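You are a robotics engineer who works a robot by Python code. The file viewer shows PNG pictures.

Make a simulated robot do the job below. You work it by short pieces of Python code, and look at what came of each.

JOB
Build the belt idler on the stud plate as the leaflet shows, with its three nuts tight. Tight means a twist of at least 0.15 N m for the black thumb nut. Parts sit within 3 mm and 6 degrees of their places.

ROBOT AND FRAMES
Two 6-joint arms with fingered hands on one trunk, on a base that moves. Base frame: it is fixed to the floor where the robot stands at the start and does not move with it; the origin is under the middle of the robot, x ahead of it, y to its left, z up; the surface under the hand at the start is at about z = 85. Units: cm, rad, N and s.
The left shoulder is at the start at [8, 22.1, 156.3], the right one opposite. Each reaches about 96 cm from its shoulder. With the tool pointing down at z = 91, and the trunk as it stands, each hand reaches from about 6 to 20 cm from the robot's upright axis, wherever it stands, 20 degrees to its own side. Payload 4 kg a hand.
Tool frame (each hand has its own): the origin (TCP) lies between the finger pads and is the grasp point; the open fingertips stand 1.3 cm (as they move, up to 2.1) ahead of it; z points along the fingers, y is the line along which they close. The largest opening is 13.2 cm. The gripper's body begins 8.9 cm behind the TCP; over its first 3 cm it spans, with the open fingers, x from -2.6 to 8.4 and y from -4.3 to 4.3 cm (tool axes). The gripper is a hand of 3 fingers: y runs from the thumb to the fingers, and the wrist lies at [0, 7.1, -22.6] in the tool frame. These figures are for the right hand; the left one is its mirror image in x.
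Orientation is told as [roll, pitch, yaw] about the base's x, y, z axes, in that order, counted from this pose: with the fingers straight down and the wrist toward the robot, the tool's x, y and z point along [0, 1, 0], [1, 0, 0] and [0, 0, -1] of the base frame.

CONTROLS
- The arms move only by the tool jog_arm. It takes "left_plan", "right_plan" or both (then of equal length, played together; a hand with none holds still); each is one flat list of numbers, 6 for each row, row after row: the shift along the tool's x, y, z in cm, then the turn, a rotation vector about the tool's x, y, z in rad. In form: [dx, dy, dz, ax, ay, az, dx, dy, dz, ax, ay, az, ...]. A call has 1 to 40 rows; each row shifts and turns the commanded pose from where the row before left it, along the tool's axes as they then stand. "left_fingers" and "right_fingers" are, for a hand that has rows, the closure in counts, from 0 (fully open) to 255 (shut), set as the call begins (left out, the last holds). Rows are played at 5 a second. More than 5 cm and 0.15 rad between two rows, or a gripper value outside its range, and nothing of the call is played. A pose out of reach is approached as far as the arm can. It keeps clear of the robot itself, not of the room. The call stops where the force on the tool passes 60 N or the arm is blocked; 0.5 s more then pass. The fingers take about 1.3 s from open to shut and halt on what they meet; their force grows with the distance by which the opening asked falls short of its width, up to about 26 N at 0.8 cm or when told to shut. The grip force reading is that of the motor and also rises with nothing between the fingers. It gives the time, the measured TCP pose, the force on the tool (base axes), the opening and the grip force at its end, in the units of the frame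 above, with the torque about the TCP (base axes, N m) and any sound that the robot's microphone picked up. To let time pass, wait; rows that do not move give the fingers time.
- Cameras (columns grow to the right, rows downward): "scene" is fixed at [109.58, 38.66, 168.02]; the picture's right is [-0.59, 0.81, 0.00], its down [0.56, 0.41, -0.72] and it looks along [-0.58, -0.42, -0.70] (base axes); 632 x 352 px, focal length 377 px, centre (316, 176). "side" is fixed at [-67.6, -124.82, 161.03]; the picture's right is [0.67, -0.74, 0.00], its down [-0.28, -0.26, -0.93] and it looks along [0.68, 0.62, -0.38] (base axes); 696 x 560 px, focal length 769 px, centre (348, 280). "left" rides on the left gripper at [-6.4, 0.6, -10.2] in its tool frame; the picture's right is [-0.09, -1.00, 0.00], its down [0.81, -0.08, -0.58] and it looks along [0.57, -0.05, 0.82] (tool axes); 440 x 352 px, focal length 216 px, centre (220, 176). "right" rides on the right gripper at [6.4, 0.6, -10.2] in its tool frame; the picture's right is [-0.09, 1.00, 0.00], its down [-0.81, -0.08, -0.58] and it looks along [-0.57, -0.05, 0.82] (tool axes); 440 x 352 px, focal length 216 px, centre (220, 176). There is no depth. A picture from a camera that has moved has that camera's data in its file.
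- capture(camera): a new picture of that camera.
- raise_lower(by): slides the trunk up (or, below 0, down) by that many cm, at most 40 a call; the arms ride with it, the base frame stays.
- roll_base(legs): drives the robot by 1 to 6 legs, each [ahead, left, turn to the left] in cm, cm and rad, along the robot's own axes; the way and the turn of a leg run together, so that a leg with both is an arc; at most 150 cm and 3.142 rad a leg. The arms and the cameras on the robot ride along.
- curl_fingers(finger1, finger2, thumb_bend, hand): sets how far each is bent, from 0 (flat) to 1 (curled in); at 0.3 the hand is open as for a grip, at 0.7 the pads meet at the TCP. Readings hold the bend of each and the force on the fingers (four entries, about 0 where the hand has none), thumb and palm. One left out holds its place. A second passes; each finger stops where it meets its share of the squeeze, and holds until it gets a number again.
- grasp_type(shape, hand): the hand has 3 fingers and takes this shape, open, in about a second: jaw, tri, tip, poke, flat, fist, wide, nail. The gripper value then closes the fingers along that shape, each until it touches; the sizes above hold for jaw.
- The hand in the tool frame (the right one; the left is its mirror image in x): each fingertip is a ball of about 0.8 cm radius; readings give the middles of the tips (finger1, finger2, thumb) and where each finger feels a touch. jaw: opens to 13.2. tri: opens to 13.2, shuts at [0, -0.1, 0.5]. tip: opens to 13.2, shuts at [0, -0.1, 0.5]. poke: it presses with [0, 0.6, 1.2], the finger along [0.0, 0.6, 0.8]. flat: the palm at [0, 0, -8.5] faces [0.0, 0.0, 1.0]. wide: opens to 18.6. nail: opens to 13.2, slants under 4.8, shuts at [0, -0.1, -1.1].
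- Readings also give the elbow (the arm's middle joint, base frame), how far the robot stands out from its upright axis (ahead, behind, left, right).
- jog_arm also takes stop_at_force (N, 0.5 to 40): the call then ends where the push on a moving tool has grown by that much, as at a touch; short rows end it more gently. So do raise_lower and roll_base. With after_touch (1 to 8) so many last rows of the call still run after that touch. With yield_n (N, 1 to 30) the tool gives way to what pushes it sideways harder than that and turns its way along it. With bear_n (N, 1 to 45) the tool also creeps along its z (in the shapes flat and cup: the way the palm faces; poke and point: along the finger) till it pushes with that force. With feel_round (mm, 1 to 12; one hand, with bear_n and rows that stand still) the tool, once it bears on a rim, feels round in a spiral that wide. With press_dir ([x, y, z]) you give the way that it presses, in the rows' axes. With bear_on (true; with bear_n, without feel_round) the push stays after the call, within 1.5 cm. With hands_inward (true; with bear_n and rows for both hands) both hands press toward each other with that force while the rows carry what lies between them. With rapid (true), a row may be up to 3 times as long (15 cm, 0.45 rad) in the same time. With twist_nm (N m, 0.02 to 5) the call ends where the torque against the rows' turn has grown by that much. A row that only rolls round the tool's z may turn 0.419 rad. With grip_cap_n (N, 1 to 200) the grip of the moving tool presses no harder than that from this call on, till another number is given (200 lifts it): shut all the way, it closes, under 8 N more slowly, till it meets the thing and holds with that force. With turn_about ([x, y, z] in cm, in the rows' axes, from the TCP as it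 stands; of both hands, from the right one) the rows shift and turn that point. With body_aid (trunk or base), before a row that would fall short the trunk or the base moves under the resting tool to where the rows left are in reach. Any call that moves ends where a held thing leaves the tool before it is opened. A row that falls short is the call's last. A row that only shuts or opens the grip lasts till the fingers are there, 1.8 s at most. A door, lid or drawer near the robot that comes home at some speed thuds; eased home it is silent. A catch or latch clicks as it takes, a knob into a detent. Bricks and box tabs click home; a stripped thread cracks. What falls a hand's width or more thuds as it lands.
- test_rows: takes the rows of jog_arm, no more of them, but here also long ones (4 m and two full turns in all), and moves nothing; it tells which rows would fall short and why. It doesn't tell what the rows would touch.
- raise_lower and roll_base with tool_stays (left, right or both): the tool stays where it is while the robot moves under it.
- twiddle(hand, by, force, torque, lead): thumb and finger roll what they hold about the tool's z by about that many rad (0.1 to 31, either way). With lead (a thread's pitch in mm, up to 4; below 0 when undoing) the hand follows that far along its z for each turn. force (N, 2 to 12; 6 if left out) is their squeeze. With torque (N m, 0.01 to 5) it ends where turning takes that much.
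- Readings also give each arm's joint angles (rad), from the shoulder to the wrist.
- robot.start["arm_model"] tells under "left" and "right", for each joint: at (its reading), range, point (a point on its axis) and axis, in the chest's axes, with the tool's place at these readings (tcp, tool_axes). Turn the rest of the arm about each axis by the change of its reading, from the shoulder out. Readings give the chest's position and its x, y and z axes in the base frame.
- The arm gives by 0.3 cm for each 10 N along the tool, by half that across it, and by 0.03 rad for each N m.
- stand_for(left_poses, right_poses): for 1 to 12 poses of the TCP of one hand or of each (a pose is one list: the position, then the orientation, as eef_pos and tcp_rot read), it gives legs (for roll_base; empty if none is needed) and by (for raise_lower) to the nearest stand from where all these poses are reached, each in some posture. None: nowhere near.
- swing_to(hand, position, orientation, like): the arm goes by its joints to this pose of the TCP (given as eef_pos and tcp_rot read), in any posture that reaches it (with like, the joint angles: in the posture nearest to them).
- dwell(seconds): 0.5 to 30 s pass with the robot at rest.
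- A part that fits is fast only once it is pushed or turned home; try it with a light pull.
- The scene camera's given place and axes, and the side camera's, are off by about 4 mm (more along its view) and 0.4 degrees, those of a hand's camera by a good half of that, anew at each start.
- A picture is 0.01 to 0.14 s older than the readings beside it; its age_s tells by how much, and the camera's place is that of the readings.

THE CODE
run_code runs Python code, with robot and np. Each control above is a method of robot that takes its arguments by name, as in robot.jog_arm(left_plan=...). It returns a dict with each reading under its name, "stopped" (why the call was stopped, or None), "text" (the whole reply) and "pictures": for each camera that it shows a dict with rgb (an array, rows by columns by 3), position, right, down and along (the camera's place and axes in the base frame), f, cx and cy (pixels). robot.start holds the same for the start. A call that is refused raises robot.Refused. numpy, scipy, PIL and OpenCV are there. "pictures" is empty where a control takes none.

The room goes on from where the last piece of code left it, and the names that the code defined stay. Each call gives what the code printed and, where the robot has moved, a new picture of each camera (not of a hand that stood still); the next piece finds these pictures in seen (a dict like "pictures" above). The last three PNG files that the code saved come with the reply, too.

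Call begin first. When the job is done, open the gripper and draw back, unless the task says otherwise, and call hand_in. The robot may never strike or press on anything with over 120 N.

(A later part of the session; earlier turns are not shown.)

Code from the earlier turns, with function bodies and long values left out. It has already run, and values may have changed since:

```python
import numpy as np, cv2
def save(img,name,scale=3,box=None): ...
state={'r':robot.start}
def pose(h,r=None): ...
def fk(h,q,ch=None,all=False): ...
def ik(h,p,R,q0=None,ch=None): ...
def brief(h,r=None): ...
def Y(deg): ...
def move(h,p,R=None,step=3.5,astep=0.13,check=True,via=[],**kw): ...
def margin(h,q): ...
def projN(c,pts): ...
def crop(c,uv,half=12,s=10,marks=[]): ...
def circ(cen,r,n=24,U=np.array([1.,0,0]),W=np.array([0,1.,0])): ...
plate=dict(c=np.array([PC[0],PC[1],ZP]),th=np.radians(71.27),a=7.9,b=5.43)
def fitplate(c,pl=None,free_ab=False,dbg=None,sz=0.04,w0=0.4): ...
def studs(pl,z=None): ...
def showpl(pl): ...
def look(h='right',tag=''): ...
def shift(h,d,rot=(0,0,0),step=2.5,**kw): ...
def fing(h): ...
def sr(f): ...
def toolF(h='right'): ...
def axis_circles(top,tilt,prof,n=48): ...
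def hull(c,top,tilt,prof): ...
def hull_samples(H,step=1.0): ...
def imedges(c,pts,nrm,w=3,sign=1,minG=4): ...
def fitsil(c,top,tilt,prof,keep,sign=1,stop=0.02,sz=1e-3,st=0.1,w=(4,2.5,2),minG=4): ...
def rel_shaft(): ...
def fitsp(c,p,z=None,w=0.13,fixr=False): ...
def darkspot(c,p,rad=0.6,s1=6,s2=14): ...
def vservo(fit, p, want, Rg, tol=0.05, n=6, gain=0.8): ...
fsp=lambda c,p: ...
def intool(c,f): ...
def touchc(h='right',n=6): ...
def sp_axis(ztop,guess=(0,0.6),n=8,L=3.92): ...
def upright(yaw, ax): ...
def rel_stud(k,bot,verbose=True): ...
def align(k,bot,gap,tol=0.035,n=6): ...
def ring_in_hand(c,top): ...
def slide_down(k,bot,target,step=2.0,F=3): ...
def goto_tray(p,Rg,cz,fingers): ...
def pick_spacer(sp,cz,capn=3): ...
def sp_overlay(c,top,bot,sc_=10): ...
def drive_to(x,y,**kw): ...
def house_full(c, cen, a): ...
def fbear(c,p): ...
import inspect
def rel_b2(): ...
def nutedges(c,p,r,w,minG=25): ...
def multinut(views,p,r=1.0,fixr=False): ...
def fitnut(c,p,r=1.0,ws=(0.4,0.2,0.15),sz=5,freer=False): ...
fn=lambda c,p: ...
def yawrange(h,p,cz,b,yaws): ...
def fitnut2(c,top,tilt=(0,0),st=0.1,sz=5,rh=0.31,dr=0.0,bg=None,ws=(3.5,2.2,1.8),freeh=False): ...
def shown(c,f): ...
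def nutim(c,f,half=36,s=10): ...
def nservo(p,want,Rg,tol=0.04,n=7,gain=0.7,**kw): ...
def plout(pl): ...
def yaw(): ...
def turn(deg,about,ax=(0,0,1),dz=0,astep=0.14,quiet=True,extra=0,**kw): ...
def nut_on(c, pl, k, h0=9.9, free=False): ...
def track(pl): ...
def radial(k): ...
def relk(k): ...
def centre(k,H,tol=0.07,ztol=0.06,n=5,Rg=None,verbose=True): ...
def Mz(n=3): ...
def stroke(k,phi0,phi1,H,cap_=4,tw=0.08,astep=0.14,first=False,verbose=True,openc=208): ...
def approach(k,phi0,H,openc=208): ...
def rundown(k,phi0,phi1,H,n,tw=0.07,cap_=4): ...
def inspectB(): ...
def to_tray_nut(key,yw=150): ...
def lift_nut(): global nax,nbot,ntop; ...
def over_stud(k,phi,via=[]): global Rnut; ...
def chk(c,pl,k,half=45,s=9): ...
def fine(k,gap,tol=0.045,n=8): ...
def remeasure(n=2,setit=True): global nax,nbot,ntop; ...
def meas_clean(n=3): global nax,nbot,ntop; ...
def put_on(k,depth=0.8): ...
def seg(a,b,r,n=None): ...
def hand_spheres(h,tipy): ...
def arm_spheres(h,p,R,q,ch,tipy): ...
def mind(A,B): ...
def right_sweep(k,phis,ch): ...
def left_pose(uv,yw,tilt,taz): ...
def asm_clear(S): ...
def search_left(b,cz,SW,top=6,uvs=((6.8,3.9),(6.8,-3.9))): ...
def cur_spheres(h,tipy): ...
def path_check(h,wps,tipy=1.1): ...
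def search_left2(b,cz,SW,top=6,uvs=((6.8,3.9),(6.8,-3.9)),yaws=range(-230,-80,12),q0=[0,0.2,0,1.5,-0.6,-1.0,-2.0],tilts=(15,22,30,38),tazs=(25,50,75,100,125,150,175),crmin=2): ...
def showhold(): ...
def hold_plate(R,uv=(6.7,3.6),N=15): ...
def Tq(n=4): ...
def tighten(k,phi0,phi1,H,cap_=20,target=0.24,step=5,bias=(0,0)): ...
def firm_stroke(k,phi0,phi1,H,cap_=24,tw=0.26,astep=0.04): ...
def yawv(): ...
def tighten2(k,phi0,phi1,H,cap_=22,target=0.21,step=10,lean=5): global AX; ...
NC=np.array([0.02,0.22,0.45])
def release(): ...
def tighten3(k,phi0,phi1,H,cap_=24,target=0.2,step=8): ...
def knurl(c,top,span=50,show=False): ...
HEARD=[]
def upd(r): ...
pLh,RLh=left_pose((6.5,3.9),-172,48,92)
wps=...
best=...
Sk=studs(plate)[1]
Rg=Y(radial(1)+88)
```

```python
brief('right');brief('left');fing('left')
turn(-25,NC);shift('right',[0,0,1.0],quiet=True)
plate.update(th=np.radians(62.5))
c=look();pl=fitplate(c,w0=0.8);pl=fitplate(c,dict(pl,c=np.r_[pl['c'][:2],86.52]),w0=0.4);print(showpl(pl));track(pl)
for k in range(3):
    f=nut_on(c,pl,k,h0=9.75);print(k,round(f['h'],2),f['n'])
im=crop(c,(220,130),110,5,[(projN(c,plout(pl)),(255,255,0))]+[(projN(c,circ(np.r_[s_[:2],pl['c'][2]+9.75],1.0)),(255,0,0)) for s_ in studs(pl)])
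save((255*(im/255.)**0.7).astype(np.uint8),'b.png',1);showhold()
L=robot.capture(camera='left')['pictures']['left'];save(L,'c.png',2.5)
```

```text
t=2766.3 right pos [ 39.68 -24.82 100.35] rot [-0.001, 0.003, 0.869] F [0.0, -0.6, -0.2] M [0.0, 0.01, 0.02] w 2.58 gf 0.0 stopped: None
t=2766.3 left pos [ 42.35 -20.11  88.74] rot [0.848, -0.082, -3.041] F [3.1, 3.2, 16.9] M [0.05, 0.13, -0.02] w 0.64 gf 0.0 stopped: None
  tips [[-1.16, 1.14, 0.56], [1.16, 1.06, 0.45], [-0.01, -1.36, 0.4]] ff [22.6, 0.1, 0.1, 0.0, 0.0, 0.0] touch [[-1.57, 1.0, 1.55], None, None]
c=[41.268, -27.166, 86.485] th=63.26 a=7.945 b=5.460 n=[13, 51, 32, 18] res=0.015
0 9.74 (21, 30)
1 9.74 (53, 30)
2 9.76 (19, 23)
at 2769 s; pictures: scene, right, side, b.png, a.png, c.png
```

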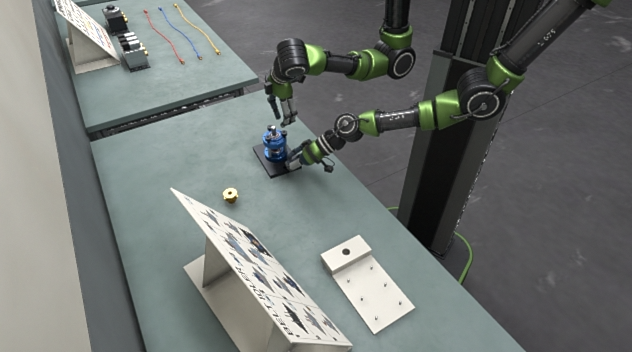

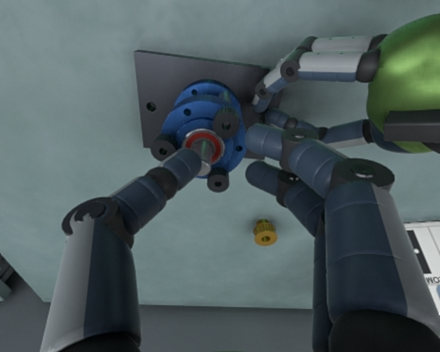

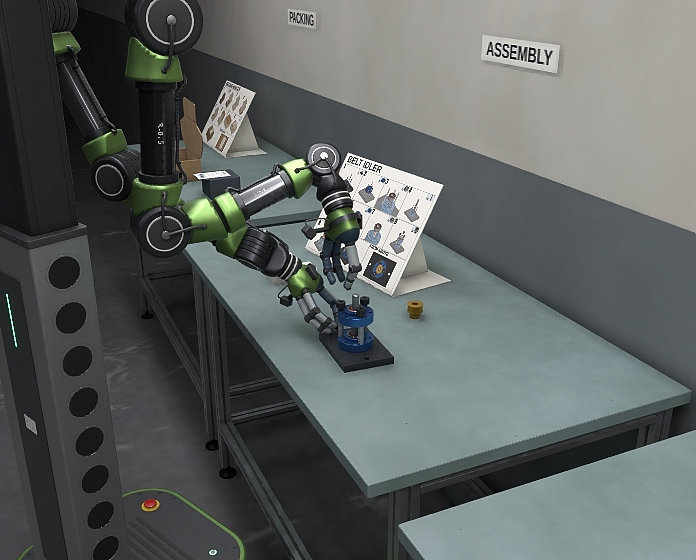

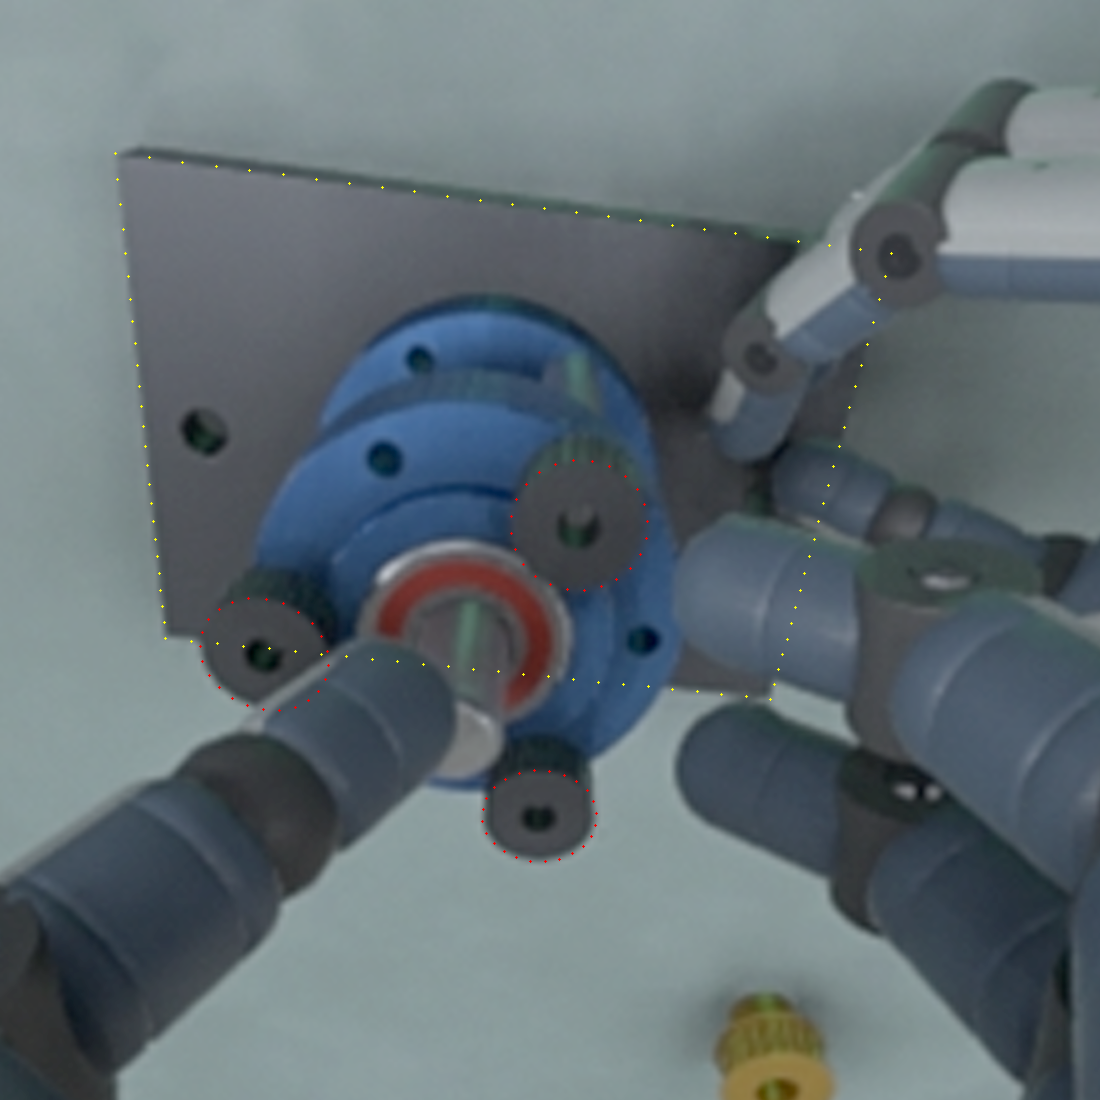

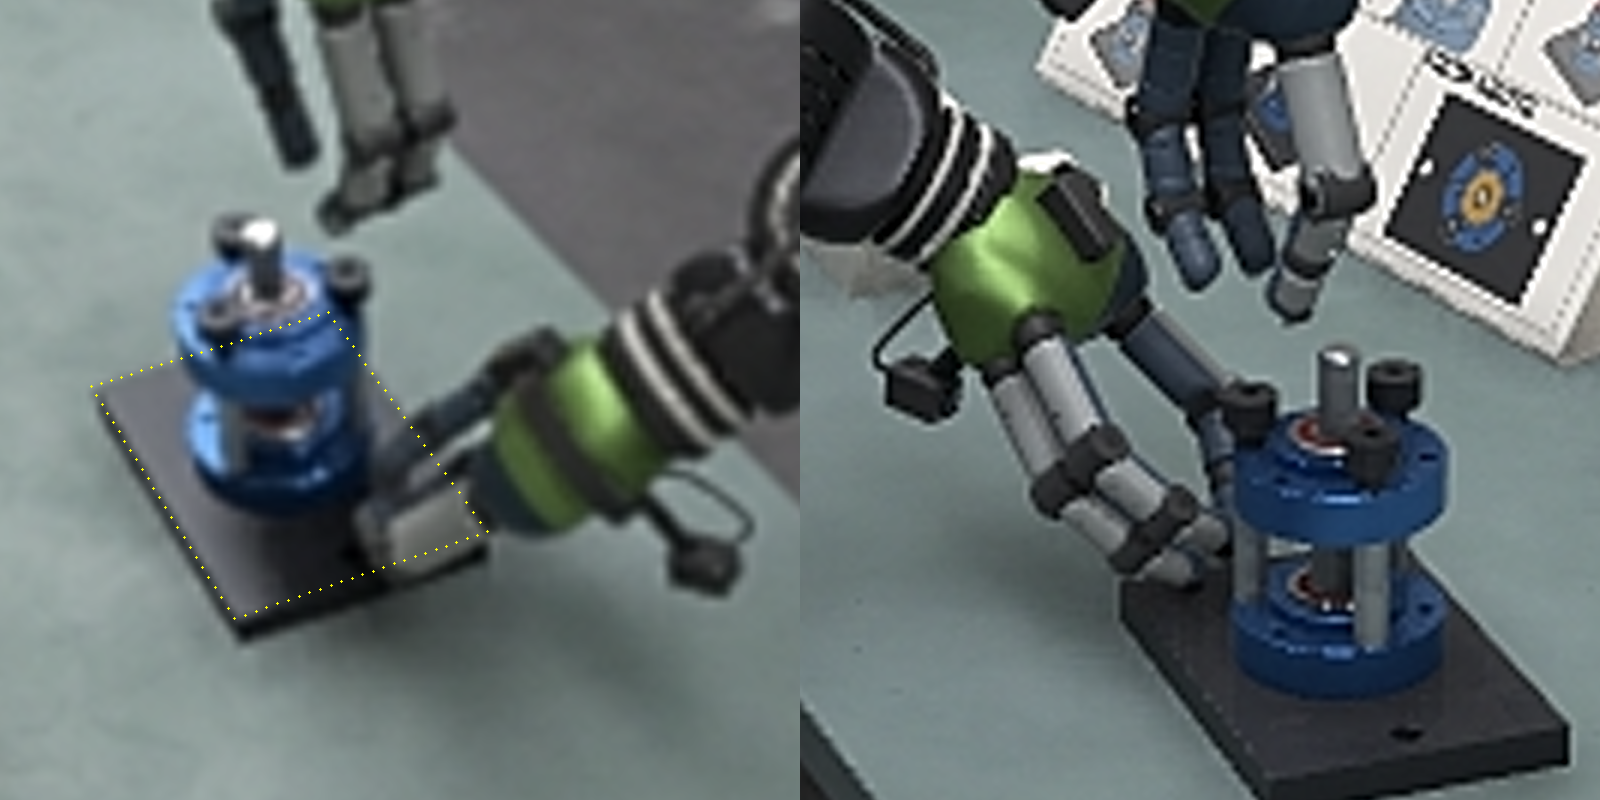

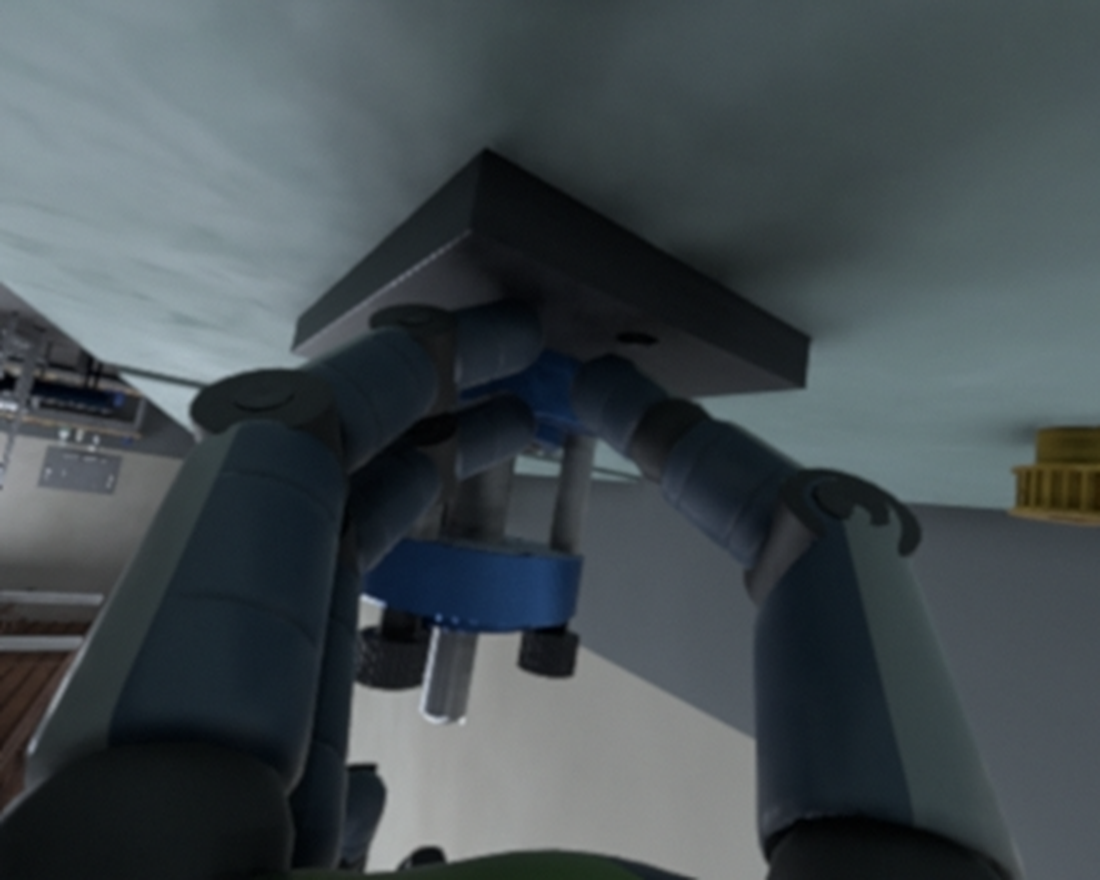

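```python
src=inspect.getsource(tighten3).replace("    y0=yaw();best=0\n","    y0=yaw();best=0;_t,_F=Tq(2);print('   gripped',round(_t,3),_F.round(1),state['r'].get('right_touch'))\n    if np.linalg.norm(_F)>5.5: ws[-1]=0\n").replace("clean=len(tz)==3 and","clean=np.linalg.norm(F)<6 and len(tz)==3 and");exec(src)
approach(2,-46,10.18,openc=204)
for i in range(4):
    b1,c=tighten3(2,-44,-74,10.09,cap_=25,step=10,target=0.205)
    if b1>0.195: break
print(HEARD)
```

```text
approach e [-0.01  0.06] h 10.21 yaw 77.2
e=[-0.02 -0.01] h=10.08 nut=9.74 th=63.00 w=[1.11, 1.22, 1.18, 1.15, 1.16] ff=[14.3, 10.4, 0.1, 0.1, 21.4, 0.0]
   gripped 0.005 [0.1 0.1 0. ] [[0.8, 0.9, 0.51], [-0.59, 0.76, 0.38], [0.07, -0.71, 0.35]]
   turned 9.7 T=0.097 F=[ 1.7 -0.5 -0.1] w=1.21 ff=[15.6, 10.4, 22.3] tz=[0.53, 0.32, 0.35] Lz=14.94 None 
   turned 19.8 T=0.119 F=[-1.1 -1.6 -0.1] w=1.2 ff=[16.7, 9.2, 24.3] tz=[0.47, 0.42, 0.33] Lz=15.28 None 
   turned 29.7 T=0.139 F=[-1.6 -1.1 -0.2] w=1.2 ff=[17.8, 9.5, 24.6] tz=[0.41, 0.4, 0.26] Lz=15.11 None 
   plate c=[41.325, -27.23, 86.535] th=63.15 a=7.945 b=5.460 n=[13, 32, 68, 2] res=0.005
e=[0.   0.01] h=10.13 nut=9.73 th=63.20 w=[1.26, 1.29, 1.22, 1.21, 1.22] ff=[12.2, 11.7, 0.0, 0.1, 21.6, 0.0]
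   gripped 0.029 [ 1.7 -1.  -0.3] [[0.8, 0.83, 0.43], [-0.74, 0.85, 0.48], [0.18, -0.68, 0.32]]
   turned 9.9 T=0.073 F=[-0.9  2.7  0.2] w=1.21 ff=[14.2, 13.7, 20.1] tz=[0.37, 0.45, 0.29] Lz=14.08 None 
   turned 19.7 T=0.161 F=[-1.1  3.6  0.1] w=1.2 ff=[16.8, 14.5, 20.0] tz=[0.6, 0.55, 0.35] Lz=14.97 None 
   turned 29.7 T=0.158 F=[-0.5  3.8  0. ] w=1.19 ff=[17.8, 15.3, 20.5] tz=[0.52, 0.53, 0.28] Lz=14.57 None 
   plate c=[41.277, -27.097, 86.484] th=63.05 a=7.945 b=5.460 n=[18, 31, 31, 4] res=0.008
e=[ 0.01 -0.01] h=10.13 nut=9.73 th=63.07 w=[1.22, 1.07, 1.13, 1.14, 1.14] ff=[10.2, 9.3, 0.1, 0.1, 17.1, 0.1]
   gripped -0.003 [-1.6 -0.7 -0.2] [[0.69, 1.04, 0.44], [-0.75, 0.99, 0.52], [0.05, -0.71, 0.26]]
   turned 9.7 T=0.148 F=[-2.3 -0.1  0. ] w=1.07 ff=[20.8, 11.1, 24.4] tz=[0.52, 0.4, 0.27] Lz=13.95 None 
   turned 19.5 T=0.202 F=[-3.9  0.8  1.7] w=1.03 ff=[21.4, 11.5, 25.7] tz=[0.56, 0.43, 0.35] Lz=14.09 None 
   turned 29.9 T=0.124 F=[-5.8  1.4  0. ] w=1.03 ff=[18.3, 13.1, 23.9] tz=[0.52, 0.34, 0.33] Lz=14.91 None 
   plate c=[41.342, -27.132, 86.598] th=63.14 a=7.945 b=5.460 n=[13, 31, 66, 2] res=0.004
[]
at 2846 s; pictures: scene, right, side
```

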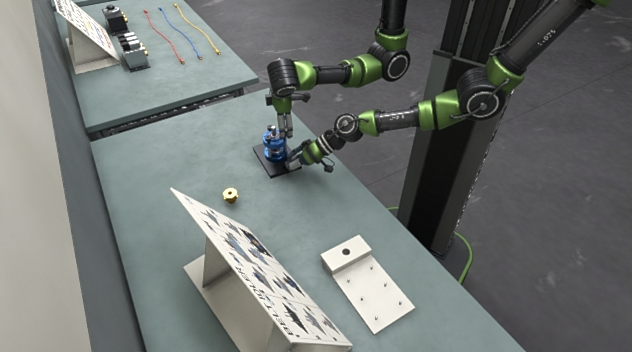

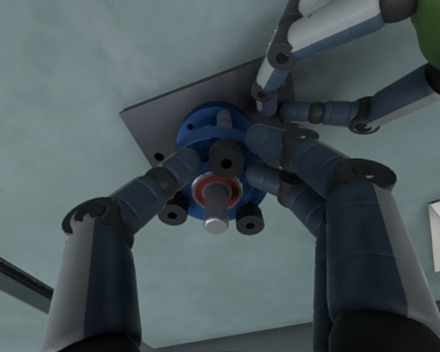

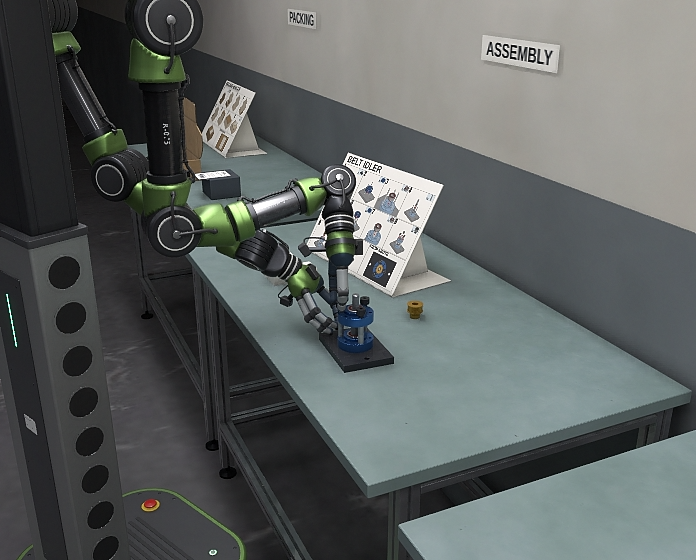

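```python
def hop(k,phi,H):
    turn(-((radial(2)-55-yaw()+180)%360-180),NC) if yaw()<62 and k==1 else None
    shift('right',[0,0,4.6],step=0.8,quiet=True,stop_at_force=4)
    Sk=studs(plate)[k];Rg=Y(radial(k)+phi)
    move('right',np.r_[Sk[:2],101.3],Rg,quiet=True)
    approach(k,phi,H,openc=204)
hop(1,88,10.08)
for i in range(3):
    b1,c=tighten3(1,90,48,10.0,cap_=25,step=7,target=0.215)
    if b1>0.1: break
print(HEARD)
```

```text
approach e [0.02 0.06] h 10.07 yaw 91.2
e=[-0.04  0.01] h=10.02 nut=9.70 th=63.04 w=[1.19, 1.15, 1.18, 1.18, 1.19] ff=[12.4, 11.8, 0.0, 0.0, 21.0, 0.0]
   gripped 0.031 [ 2.6  0.1 -0.1] [[0.82, 0.81, 0.48], [-0.69, 0.75, 0.48], [0.13, -0.73, 0.29]]
   turned 7.0 T=0.040 F=[-1.3  0.7  0. ] w=1.18 ff=[15.4, 13.4, 22.0] tz=[0.44, 0.47, 0.26] Lz=13.65 None 
   turned 13.6 T=0.111 F=[0.7 0.7 0.2] w=1.14 ff=[16.6, 15.5, 22.1] tz=[0.42, 0.49, 0.3] Lz=15.31 None 
   turned 20.6 T=0.174 F=[-2.4  1.4  0.2] w=1.14 ff=[22.8, 16.1, 22.2] tz=[0.75, 0.51, 0.33] Lz=15.3 None 
   turned 27.5 T=0.201 F=[-4.   0.7  0.2] w=1.14 ff=[24.1, 16.2, 24.2] tz=[0.68, 0.41, 0.42] Lz=15.8 None 
   turned 34.7 T=0.228 F=[-3.9  1.2  0.1] w=1.14 ff=[24.9, 16.3, 24.4] tz=[0.67, 0.56, 0.38] Lz=14.8 None 
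   held 0.231
   plate c=[41.417, -27.178, 86.542] th=63.15 a=7.945 b=5.460 n=[36, 30, 16, 6] res=0.009
[]
at 2889 s; pictures: scene, right, side
```

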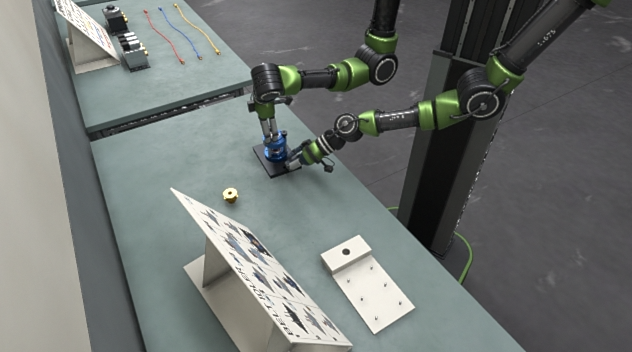

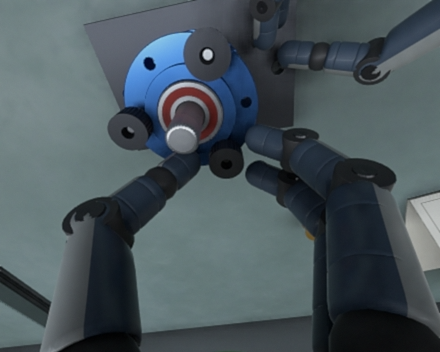

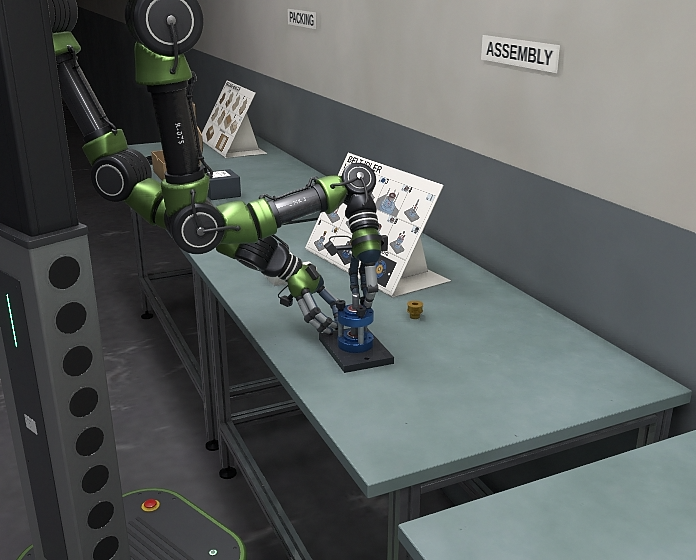

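```python
import inspect
print(pose('right')); print(pose('left')); print(plate)
```

```text
(array([ 44.26, -27.09,  96.41]), array([[-0.85,  0.52, -0.  ],
       [ 0.52,  0.85,  0.01],
       [ 0.01,  0.  , -1.  ]]))
(array([ 42.33, -20.29,  88.57]), array([[ 0.13, -0.99,  0.02],
       [-0.65, -0.1 , -0.75],
       [ 0.75,  0.08, -0.66]]))
{'c': array([ 41.42, -27.18,  86.52]), 'th': np.float64(1.1021370100820334), 'a': 7.945, 'b': 5.46}
at 2889 s; pictures: none, as the robot has not moved
```

```python
r=shift('right',[0,0,4.8],step=0.6,stop_at_force=4)
r=shift('right',[0,0,3],step=1.0,stop_at_force=4)
print(pLh, RLh.round(2))
r=shift('left',[0,0,3],step=0.4)
c=look();pl=fitplate(c,w0=0.5);print(showpl(pl))
```

```text
t=2891.4 right pos [ 44.33 -27.06 101.44] rot [0.0, 0.002, 1.012] F [-0.6, 0.1, 0.1] M [0.0, -0.01, 0.02] w 2.57 gf 0.1 stopped: None
t=2893.1 right pos [ 44.33 -27.09 104.37] rot [0.002, 0.0, 1.012] F [-0.4, 0.0, 0.6] M [0.0, 0.01, 0.04] w 2.57 gf 0.1 stopped: None
[ 42.   -20.02  88.56] [[ 0.13 -0.99  0.03]
 [-0.66 -0.1  -0.74]
 [ 0.74  0.08 -0.67]]
t=2895.2 left pos [ 42.24 -20.01  90.87] rot [0.838, -0.08, -3.039] F [0.5, 0.8, -0.1] M [0.01, 0.01, 0.0] w 0.69 gf 0.0 stopped: None
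c=[41.384, -27.152, 86.602] th=63.14 a=7.945 b=5.460 n=[37, 45, 31, 40] res=0.012
at 2896 s; pictures: scene, right, left, side
```

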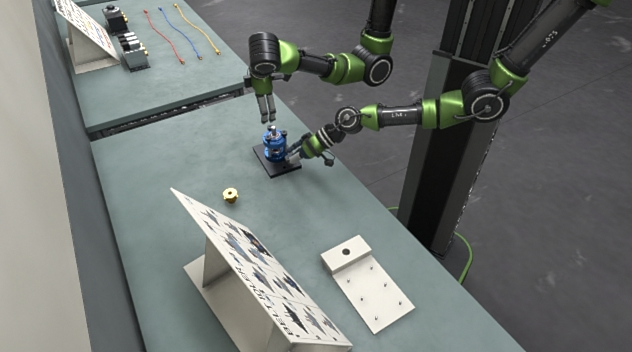

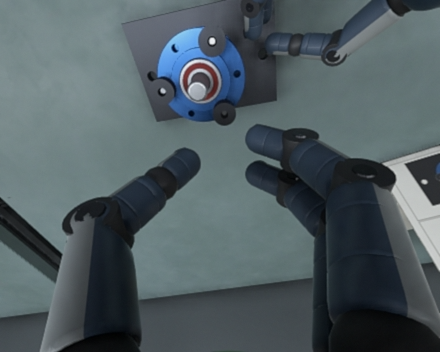

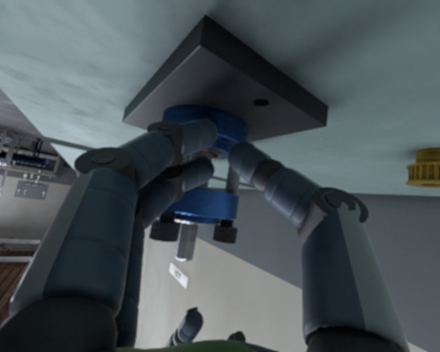

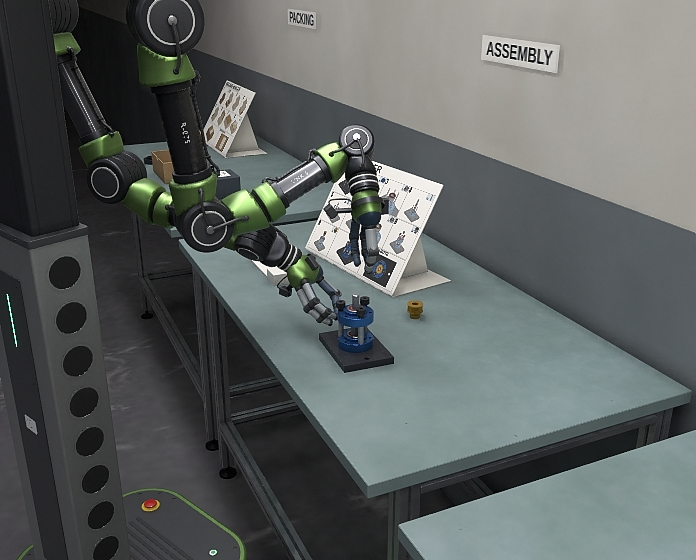

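```python
w=path_check('left',[(pLh+[0,12,8],RLh),(pLh+[6.5,26,14],RLh)])
move('left',pLh+[6.5,26,14],RLh,via=[(pLh+[0,12,8],RLh)],step=2.0,stop_at_force=8)
r=drive_to(0,0)
print(state['r']['left_eef_pos'],state['r']['left_elbow'],state['r']['right_elbow'],state['r']['chest position'])
SA=studs(plate)[0]
for cz in (150,153,156):
    ys=list(range(100,170,6));o=yawrange('right',[SA[0],SA[1],96.4],cz,(0,0),ys)
    print(cz,[(y,int(a[0]),round(a[2][2])) for y,a in zip(ys,o)])
```

```text
path: other arm 6.1 assembly 2.6 margin 0.62 ik err -0.00
t=2908.3 left pos [ 48.37   5.91 102.66] rot [0.831, -0.073, -3.038] F [0.2, 0.7, -0.8] M [0.03, 0.0, -0.02] w 0.69 gf 0.0 stopped: None
base [0.22, -0.01, -0.0] None [37.82, -43.39, 104.47]
[41.81, -10.34, 102.75] [5.37, 23.87, 115.58] [11.91, -23.88, 115.21] [0.32, -0.12, 152.79]
150 [(100, 1, 112), (106, 1, 113), (112, 1, 113), (118, 1, 113), (124, 1, 113), (130, 1, 113), (136, 1, 113), (142, 1, 113), (148, 1, 113), (154, 1, 113), (160, 0, 113), (166, 0, 113)]
153 [(100, 1, 115), (106, 1, 116), (112, 1, 116), (118, 1, 116), (124, 1, 116), (130, 1, 116), (136, 1, 116), (142, 1, 116), (148, 1, 116), (154, 1, 116), (160, 0, 116), (166, 0, 116)]
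156 [(100, 1, 119), (106, 1, 119), (112, 1, 119), (118, 1, 119), (124, 1, 119), (130, 1, 119), (136, 1, 119), (142, 1, 119), (148, 1, 119), (154, 1, 119), (160, 0, 119), (166, 0, 119)]
at 2911 s; pictures: scene, right, left, side
```

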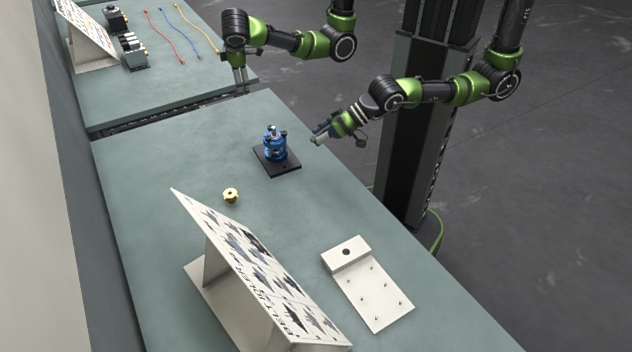

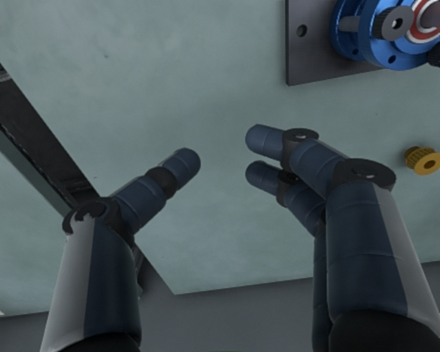

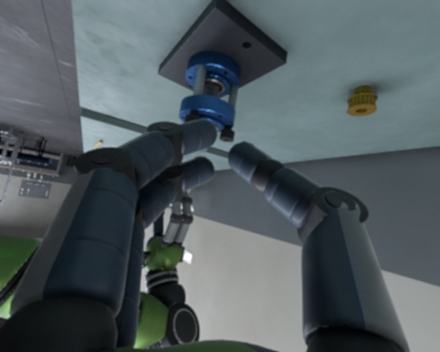

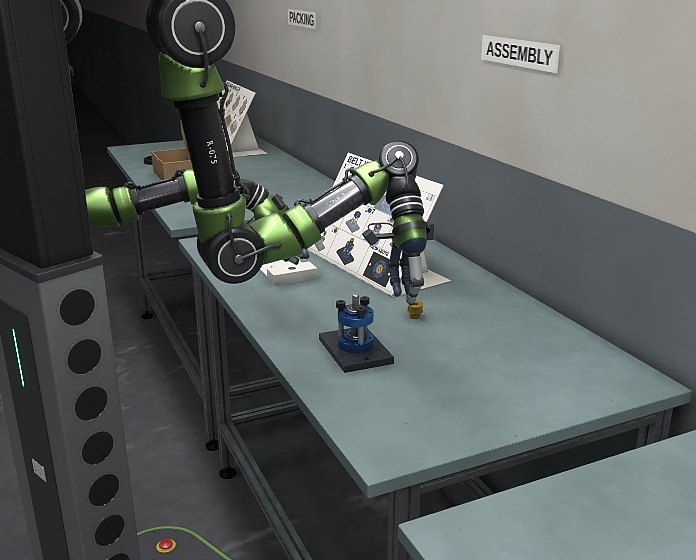

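```python
SA=studs(plate)[0];Rg=Y(150)
w=path_check('right',[(np.r_[SA[:2],104]-Rg@NC,Rg)])
move('right',np.r_[SA[:2],104]-Rg@NC,Rg,step=2.5,stop_at_force=8)
c=look();pl=fitplate(c,w0=0.8);print(showpl(pl));track(pl)
for k in range(3):
    f=nut_on(c,pl,k,h0=9.77);print(k,round(f['h'],2))
w=path_check('left',[(pLh+[0,12,8],RLh),(pLh+[0,0,2],RLh)])
```

```text
path: other arm 9.0 assembly 5.0 margin 0.10 ik err -0.00
t=2916.7 right pos [ 40.2  -29.88 104.44] rot [0.0, -0.004, 2.613] F [0.4, -0.4, -0.5] M [0.0, 0.0, 0.01] w 2.57 gf 0.0 stopped: None
c=[41.405, -27.144, 86.657] th=63.20 a=7.945 b=5.460 n=[0, 51, 24, 46] res=0.012
0 9.56
1 9.68
2 9.84
path: other arm 9.0 assembly 1.1 margin 0.63 ik err -0.00
at 2917 s; pictures: scene, right, side
```

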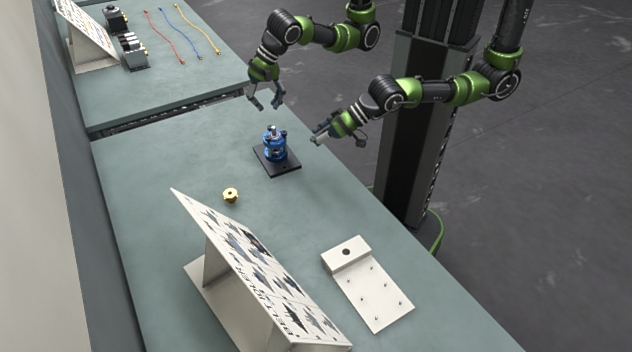

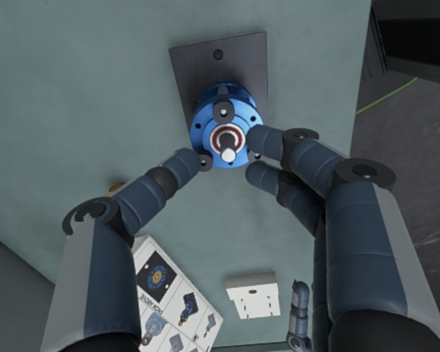

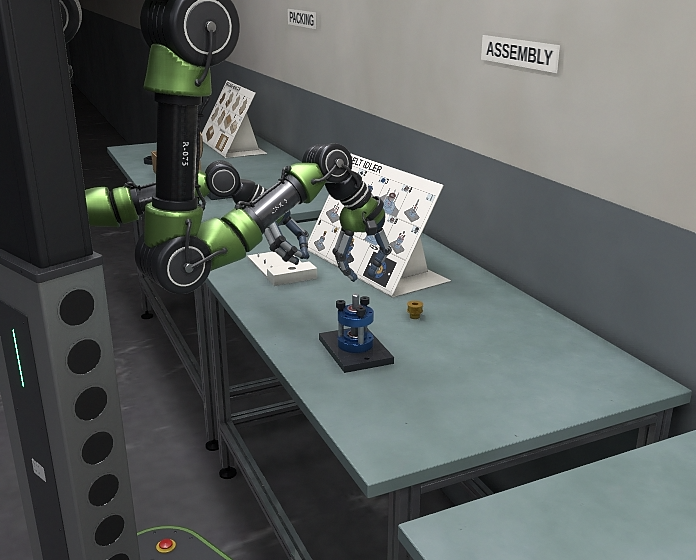

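```python
move('left',pLh+[0,3,3],RLh,via=[(pLh+[0,12,8],RLh)],step=1.5,stop_at_force=5)
hold_plate(RLh)
c,pl=approach(0,-93,9.87,openc=204)
brief('right');fing('right')
```

```text
t=2924.9 left pos [ 42.13 -16.99  91.47] rot [0.832, -0.075, -3.041] F [0.6, 0.7, -0.9] M [0.03, 0.0, -0.03] w 0.69 gf 0.1 stopped: None
asm clear 1.38 target [ 42.53 -19.84  88.66]
t=2929.6 left pos [ 42.51 -19.83  88.65] rot [0.834, -0.085, -3.033] F [-0.9, -0.9, 0.5] M [-0.01, 0.0, -0.03] w 0.73 gf 0.0 stopped: stopped in row 12 (left hand): the force on the tool changed by as much as was asked; the commanded pose now lies on the row's line, as far along as the tool got
  tips [[-1.21, 1.19, 0.5], [1.16, 1.06, 0.45], [-0.01, -1.36, 0.4]] ff [0.4, 0.0, 0.1, 0.0, 0.1, 0.1] touch [[-1.6, 1.01, 1.49], None, None]
t=2931.8 left pos [ 42.49 -20.02  88.66] rot [0.843, -0.086, -3.034] F [-2.7, 4.4, 15.1] M [0.06, 0.19, -0.05] w 0.72 gf 0.0 stopped: None
  tips [[-1.21, 1.19, 0.5], [1.16, 1.06, 0.45], [-0.01, -1.36, 0.4]] ff [15.5, 0.1, 0.1, 0.0, 0.1, 0.1] touch [[-1.61, 0.91, 1.42], None, None]
['chest position: [0.17, -0.01, 152.89]', 'chest axes: [[1.0, 0.0015, 0.0001], [-0.0015, 1.0, -0.0004], [-0.0001, 0.0004, 1.0]]'] [-2.46, 2.52, 13.51]
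  touch u,v,z 6.26 3.17 0.08
approach e [-0.   -0.04] h 9.84 yaw 150.2
t=2941.5 right pos [ 40.13 -30.07  96.4 ] rot [0.002, -0.001, 2.622] F [-0.1, 0.2, -0.7] M [0.02, -0.03, -0.01] w 2.69 gf 0.0 stopped: None
  tips [[1.15, 2.19, 0.49], [-1.19, 2.07, 0.53], [0.03, -2.2, 0.39]] ff [0.1, 0.1, 0.0, 0.0, 0.1, 0.1] touch None
at 2942 s; pictures: scene, right, left, side
```

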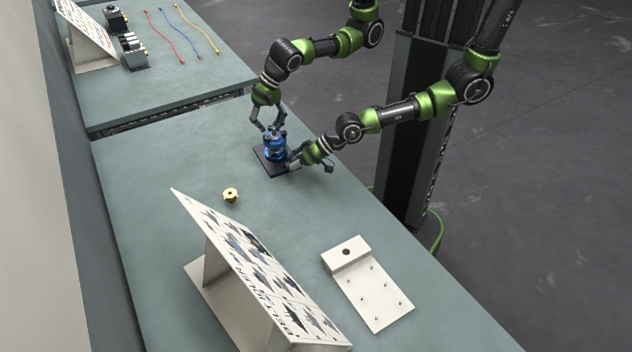

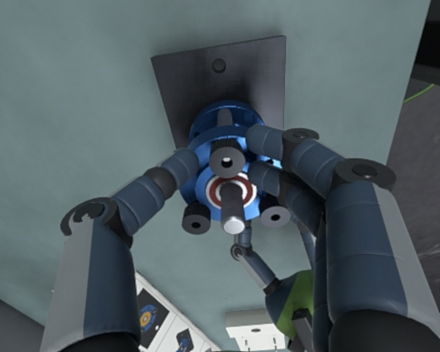

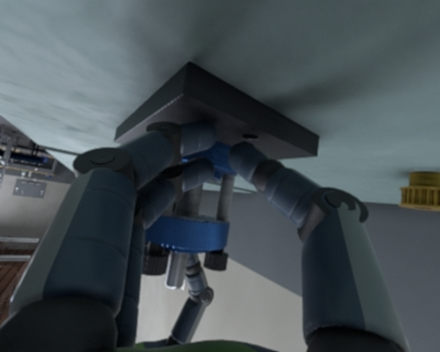

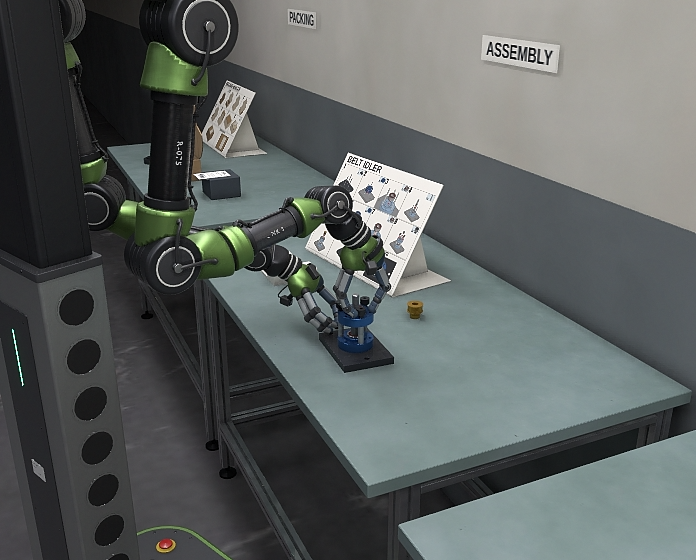

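```python
best,c=tighten3(0,-93,-130,9.85,cap_=24,target=0.2,step=7)
print(best,HEARD)
```

```text
e=[ 0.05 -0.03] h=9.85 nut=9.71 th=63.23 w=[0.77] ff=[0.2, 2.3, 0.1, 0.0, 3.0, 0.0]
   gripped 0.025 [ 0.5 -2.6  0.4] [[0.83, 0.88, 0.53], [-1.51, 1.09, 1.36], [0.06, -0.7, 0.33]]
   careful release
  tips [[1.23, 2.17, 0.5], [-1.15, 2.01, 0.49], [0.06, -2.18, 0.4]] ff [0.0, 0.1, 0.0, 0.0, 0.1, 0.1] touch None
   plate c=[41.377, -27.262, 86.532] th=63.17 a=7.945 b=5.460 n=[0, 52, 32, 41] res=0.005
0 []
at 2951 s; pictures: scene, side
```

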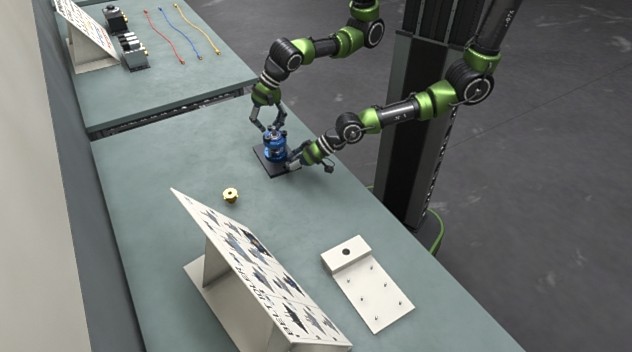

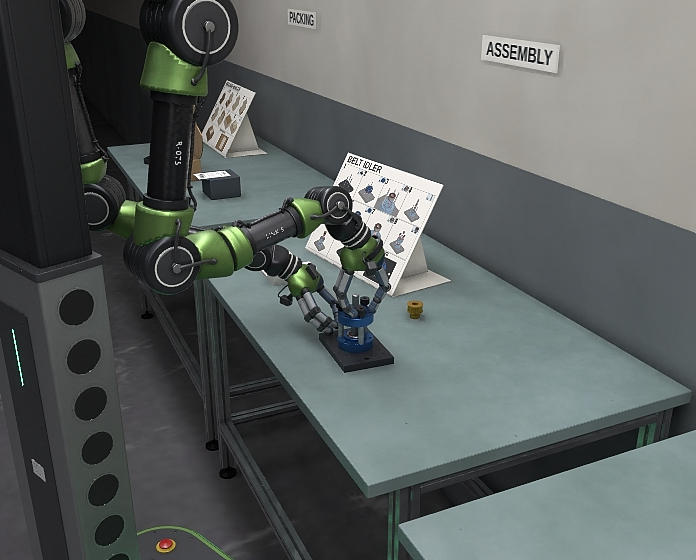

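```python
best,c=tighten3(0,-95,-132,9.97,cap_=24,target=0.2,step=7)
print(best,HEARD)
```

```text
e=[0.03 0.01] h=9.95 nut=9.71 th=63.13 w=[1.14, 1.05, 1.05, 0.99, 1.03] ff=[11.9, 15.7, 0.0, 0.2, 23.8, 0.0]
   gripped 0.054 [ 0.5 -3.4  0.1] [[0.66, 0.77, 0.49], [-1.09, 1.05, 0.76], [-0.06, -0.73, 0.26]]
   turned 6.8 T=0.141 F=[-2.9 -4.8 -0.2] w=1.02 ff=[8.5, 24.3, 21.4] tz=[0.53, 1.01, 0.31] Lz=14.24 None 
   turned 13.8 T=0.299 F=[-5.1 -6.  -0. ] w=1.04 ff=[7.1, 28.1, 21.1] tz=[0.37, 0.99, 0.36] Lz=15.35 None 
   turned 21.1 T=0.105 F=[-6.8 -9.5  0.2] w=0.91 ff=[0.8, 25.5, 21.2] tz=[0.14, 0.7, 0.19] Lz=15.78 None 
   turned 28.1 T=0.098 F=[-6.8 -7.7 -0.2] w=0.83 ff=[3.4, 25.4, 20.9] tz=[0.32, 0.98, 0.2] Lz=13.73 None 
   careful release
  tips [[1.14, 1.96, 0.41], [-1.18, 2.06, 0.51], [0.0, -2.14, 0.45]] ff [0.0, 1.4, 0.0, 0.1, 0.0, 0.0] touch [None, [-1.55, 1.94, 1.19], None]
   plate c=[41.35, -27.196, 86.624] th=63.40 a=7.945 b=5.460 n=[0, 52, 56, 28] res=0.008
0 []
at 2978 s; pictures: scene, right, side
```

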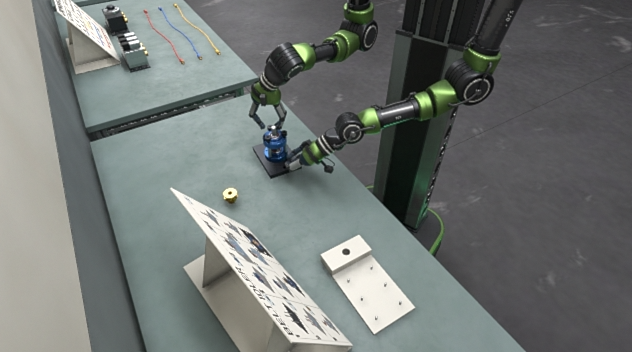

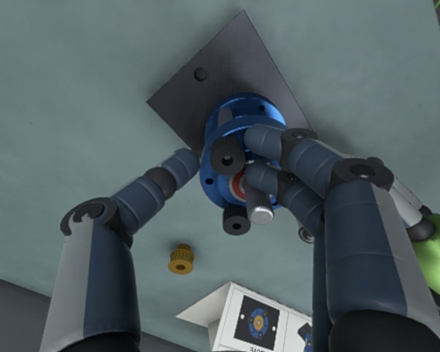

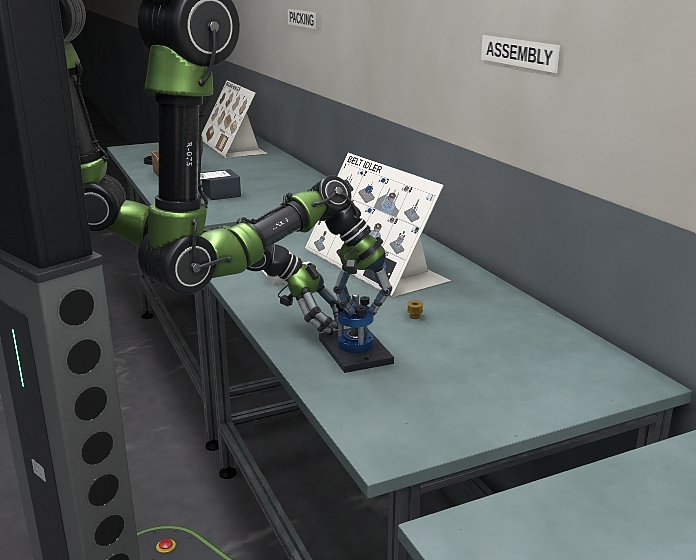

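```python
turn(-26,NC,astep=0.05,stop_at_force=5);fing('right')
r=shift('right',[0,0,4.8],step=0.6,stop_at_force=4)
r=shift('right',[0,0,3.5],step=1.0,stop_at_force=4)
c=look();pl=fitplate(c,w0=0.5);print(showpl(pl));track(pl)
SA=studs(plate)[0]
for b in [(-9,-20),(-12,-26),(-15,-32)]:
  for cz in (150,153):
    ys=list(range(146,200,6));o=yawrange('right',[SA[0],SA[1],96.4],cz,b,ys)
    ch=(np.array([0.2+b[0],b[1],cz]),np.eye(3))
    q,e=ik('left',pLh,RLh,np.array(state['r']['left_joint angles']),ch)
    print(b,cz,[(y,int(a[0])) for y,a in zip(ys,o)],'left',round(e,3),round(margin('left',q),2),fk('left',q,ch,True)[2][3].round(0))
```

```text
tips [[1.24, 2.07, 0.6], [-1.18, 2.12, 0.6], [0.01, -2.25, 0.4]] ff [0.0, 0.1, 0.1, 0.0, 0.0, 0.0] touch None
t=2983.0 right pos [ 40.2  -29.95 101.34] rot [0.0, 0.003, 2.547] F [0.0, 0.4, 0.0] M [0.02, -0.02, -0.01] w 2.59 gf 0.1 stopped: None
t=2984.9 right pos [ 40.17 -29.87 104.66] rot [0.0, 0.003, 2.547] F [0.0, 0.5, -0.3] M [-0.01, -0.03, -0.01] w 2.59 gf 0.1 stopped: None
c=[41.336, -27.227, 86.678] th=63.26 a=7.945 b=5.460 n=[0, 52, 31, 48] res=0.011
(-9, -20) 150 [(146, 1), (152, 1), (158, 1), (164, 1), (170, 1), (176, 1), (182, 1), (188, 0), (194, 0)] left 0.0 0.09 [  1.   2. 112.]
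(-9, -20) 153 [(146, 1), (152, 1), (158, 1), (164, 1), (170, 1), (176, 1), (182, 1), (188, 0), (194, 0)] left 0.122 0.0 [  2.   1. 116.]
(-12, -26) 150 [(146, 1), (152, 1), (158, 1), (164, 1), (170, 1), (176, 1), (182, 1), (188, 1), (194, 0)] left 0.93 0.0 [  1.  -4. 113.]
(-12, -26) 153 [(146, 1), (152, 1), (158, 1), (164, 1), (170, 1), (176, 1), (182, 1), (188, 1), (194, 0)] left 1.738 0.0 [  1.  -4. 116.]
(-15, -32) 150 [(146, 1), (152, 1), (158, 1), (164, 1), (170, 1), (176, 1), (182, 1), (188, 1), (194, 1)] left 2.569 0.0 [  1.  -9. 113.]
(-15, -32) 153 [(146, 1), (152, 1), (158, 1), (164, 1), (170, 1), (176, 1), (182, 1), (188, 1), (194, 1)] left 3.374 0.0 [  1.  -9. 116.]
at 2985 s; pictures: scene, right, side
```

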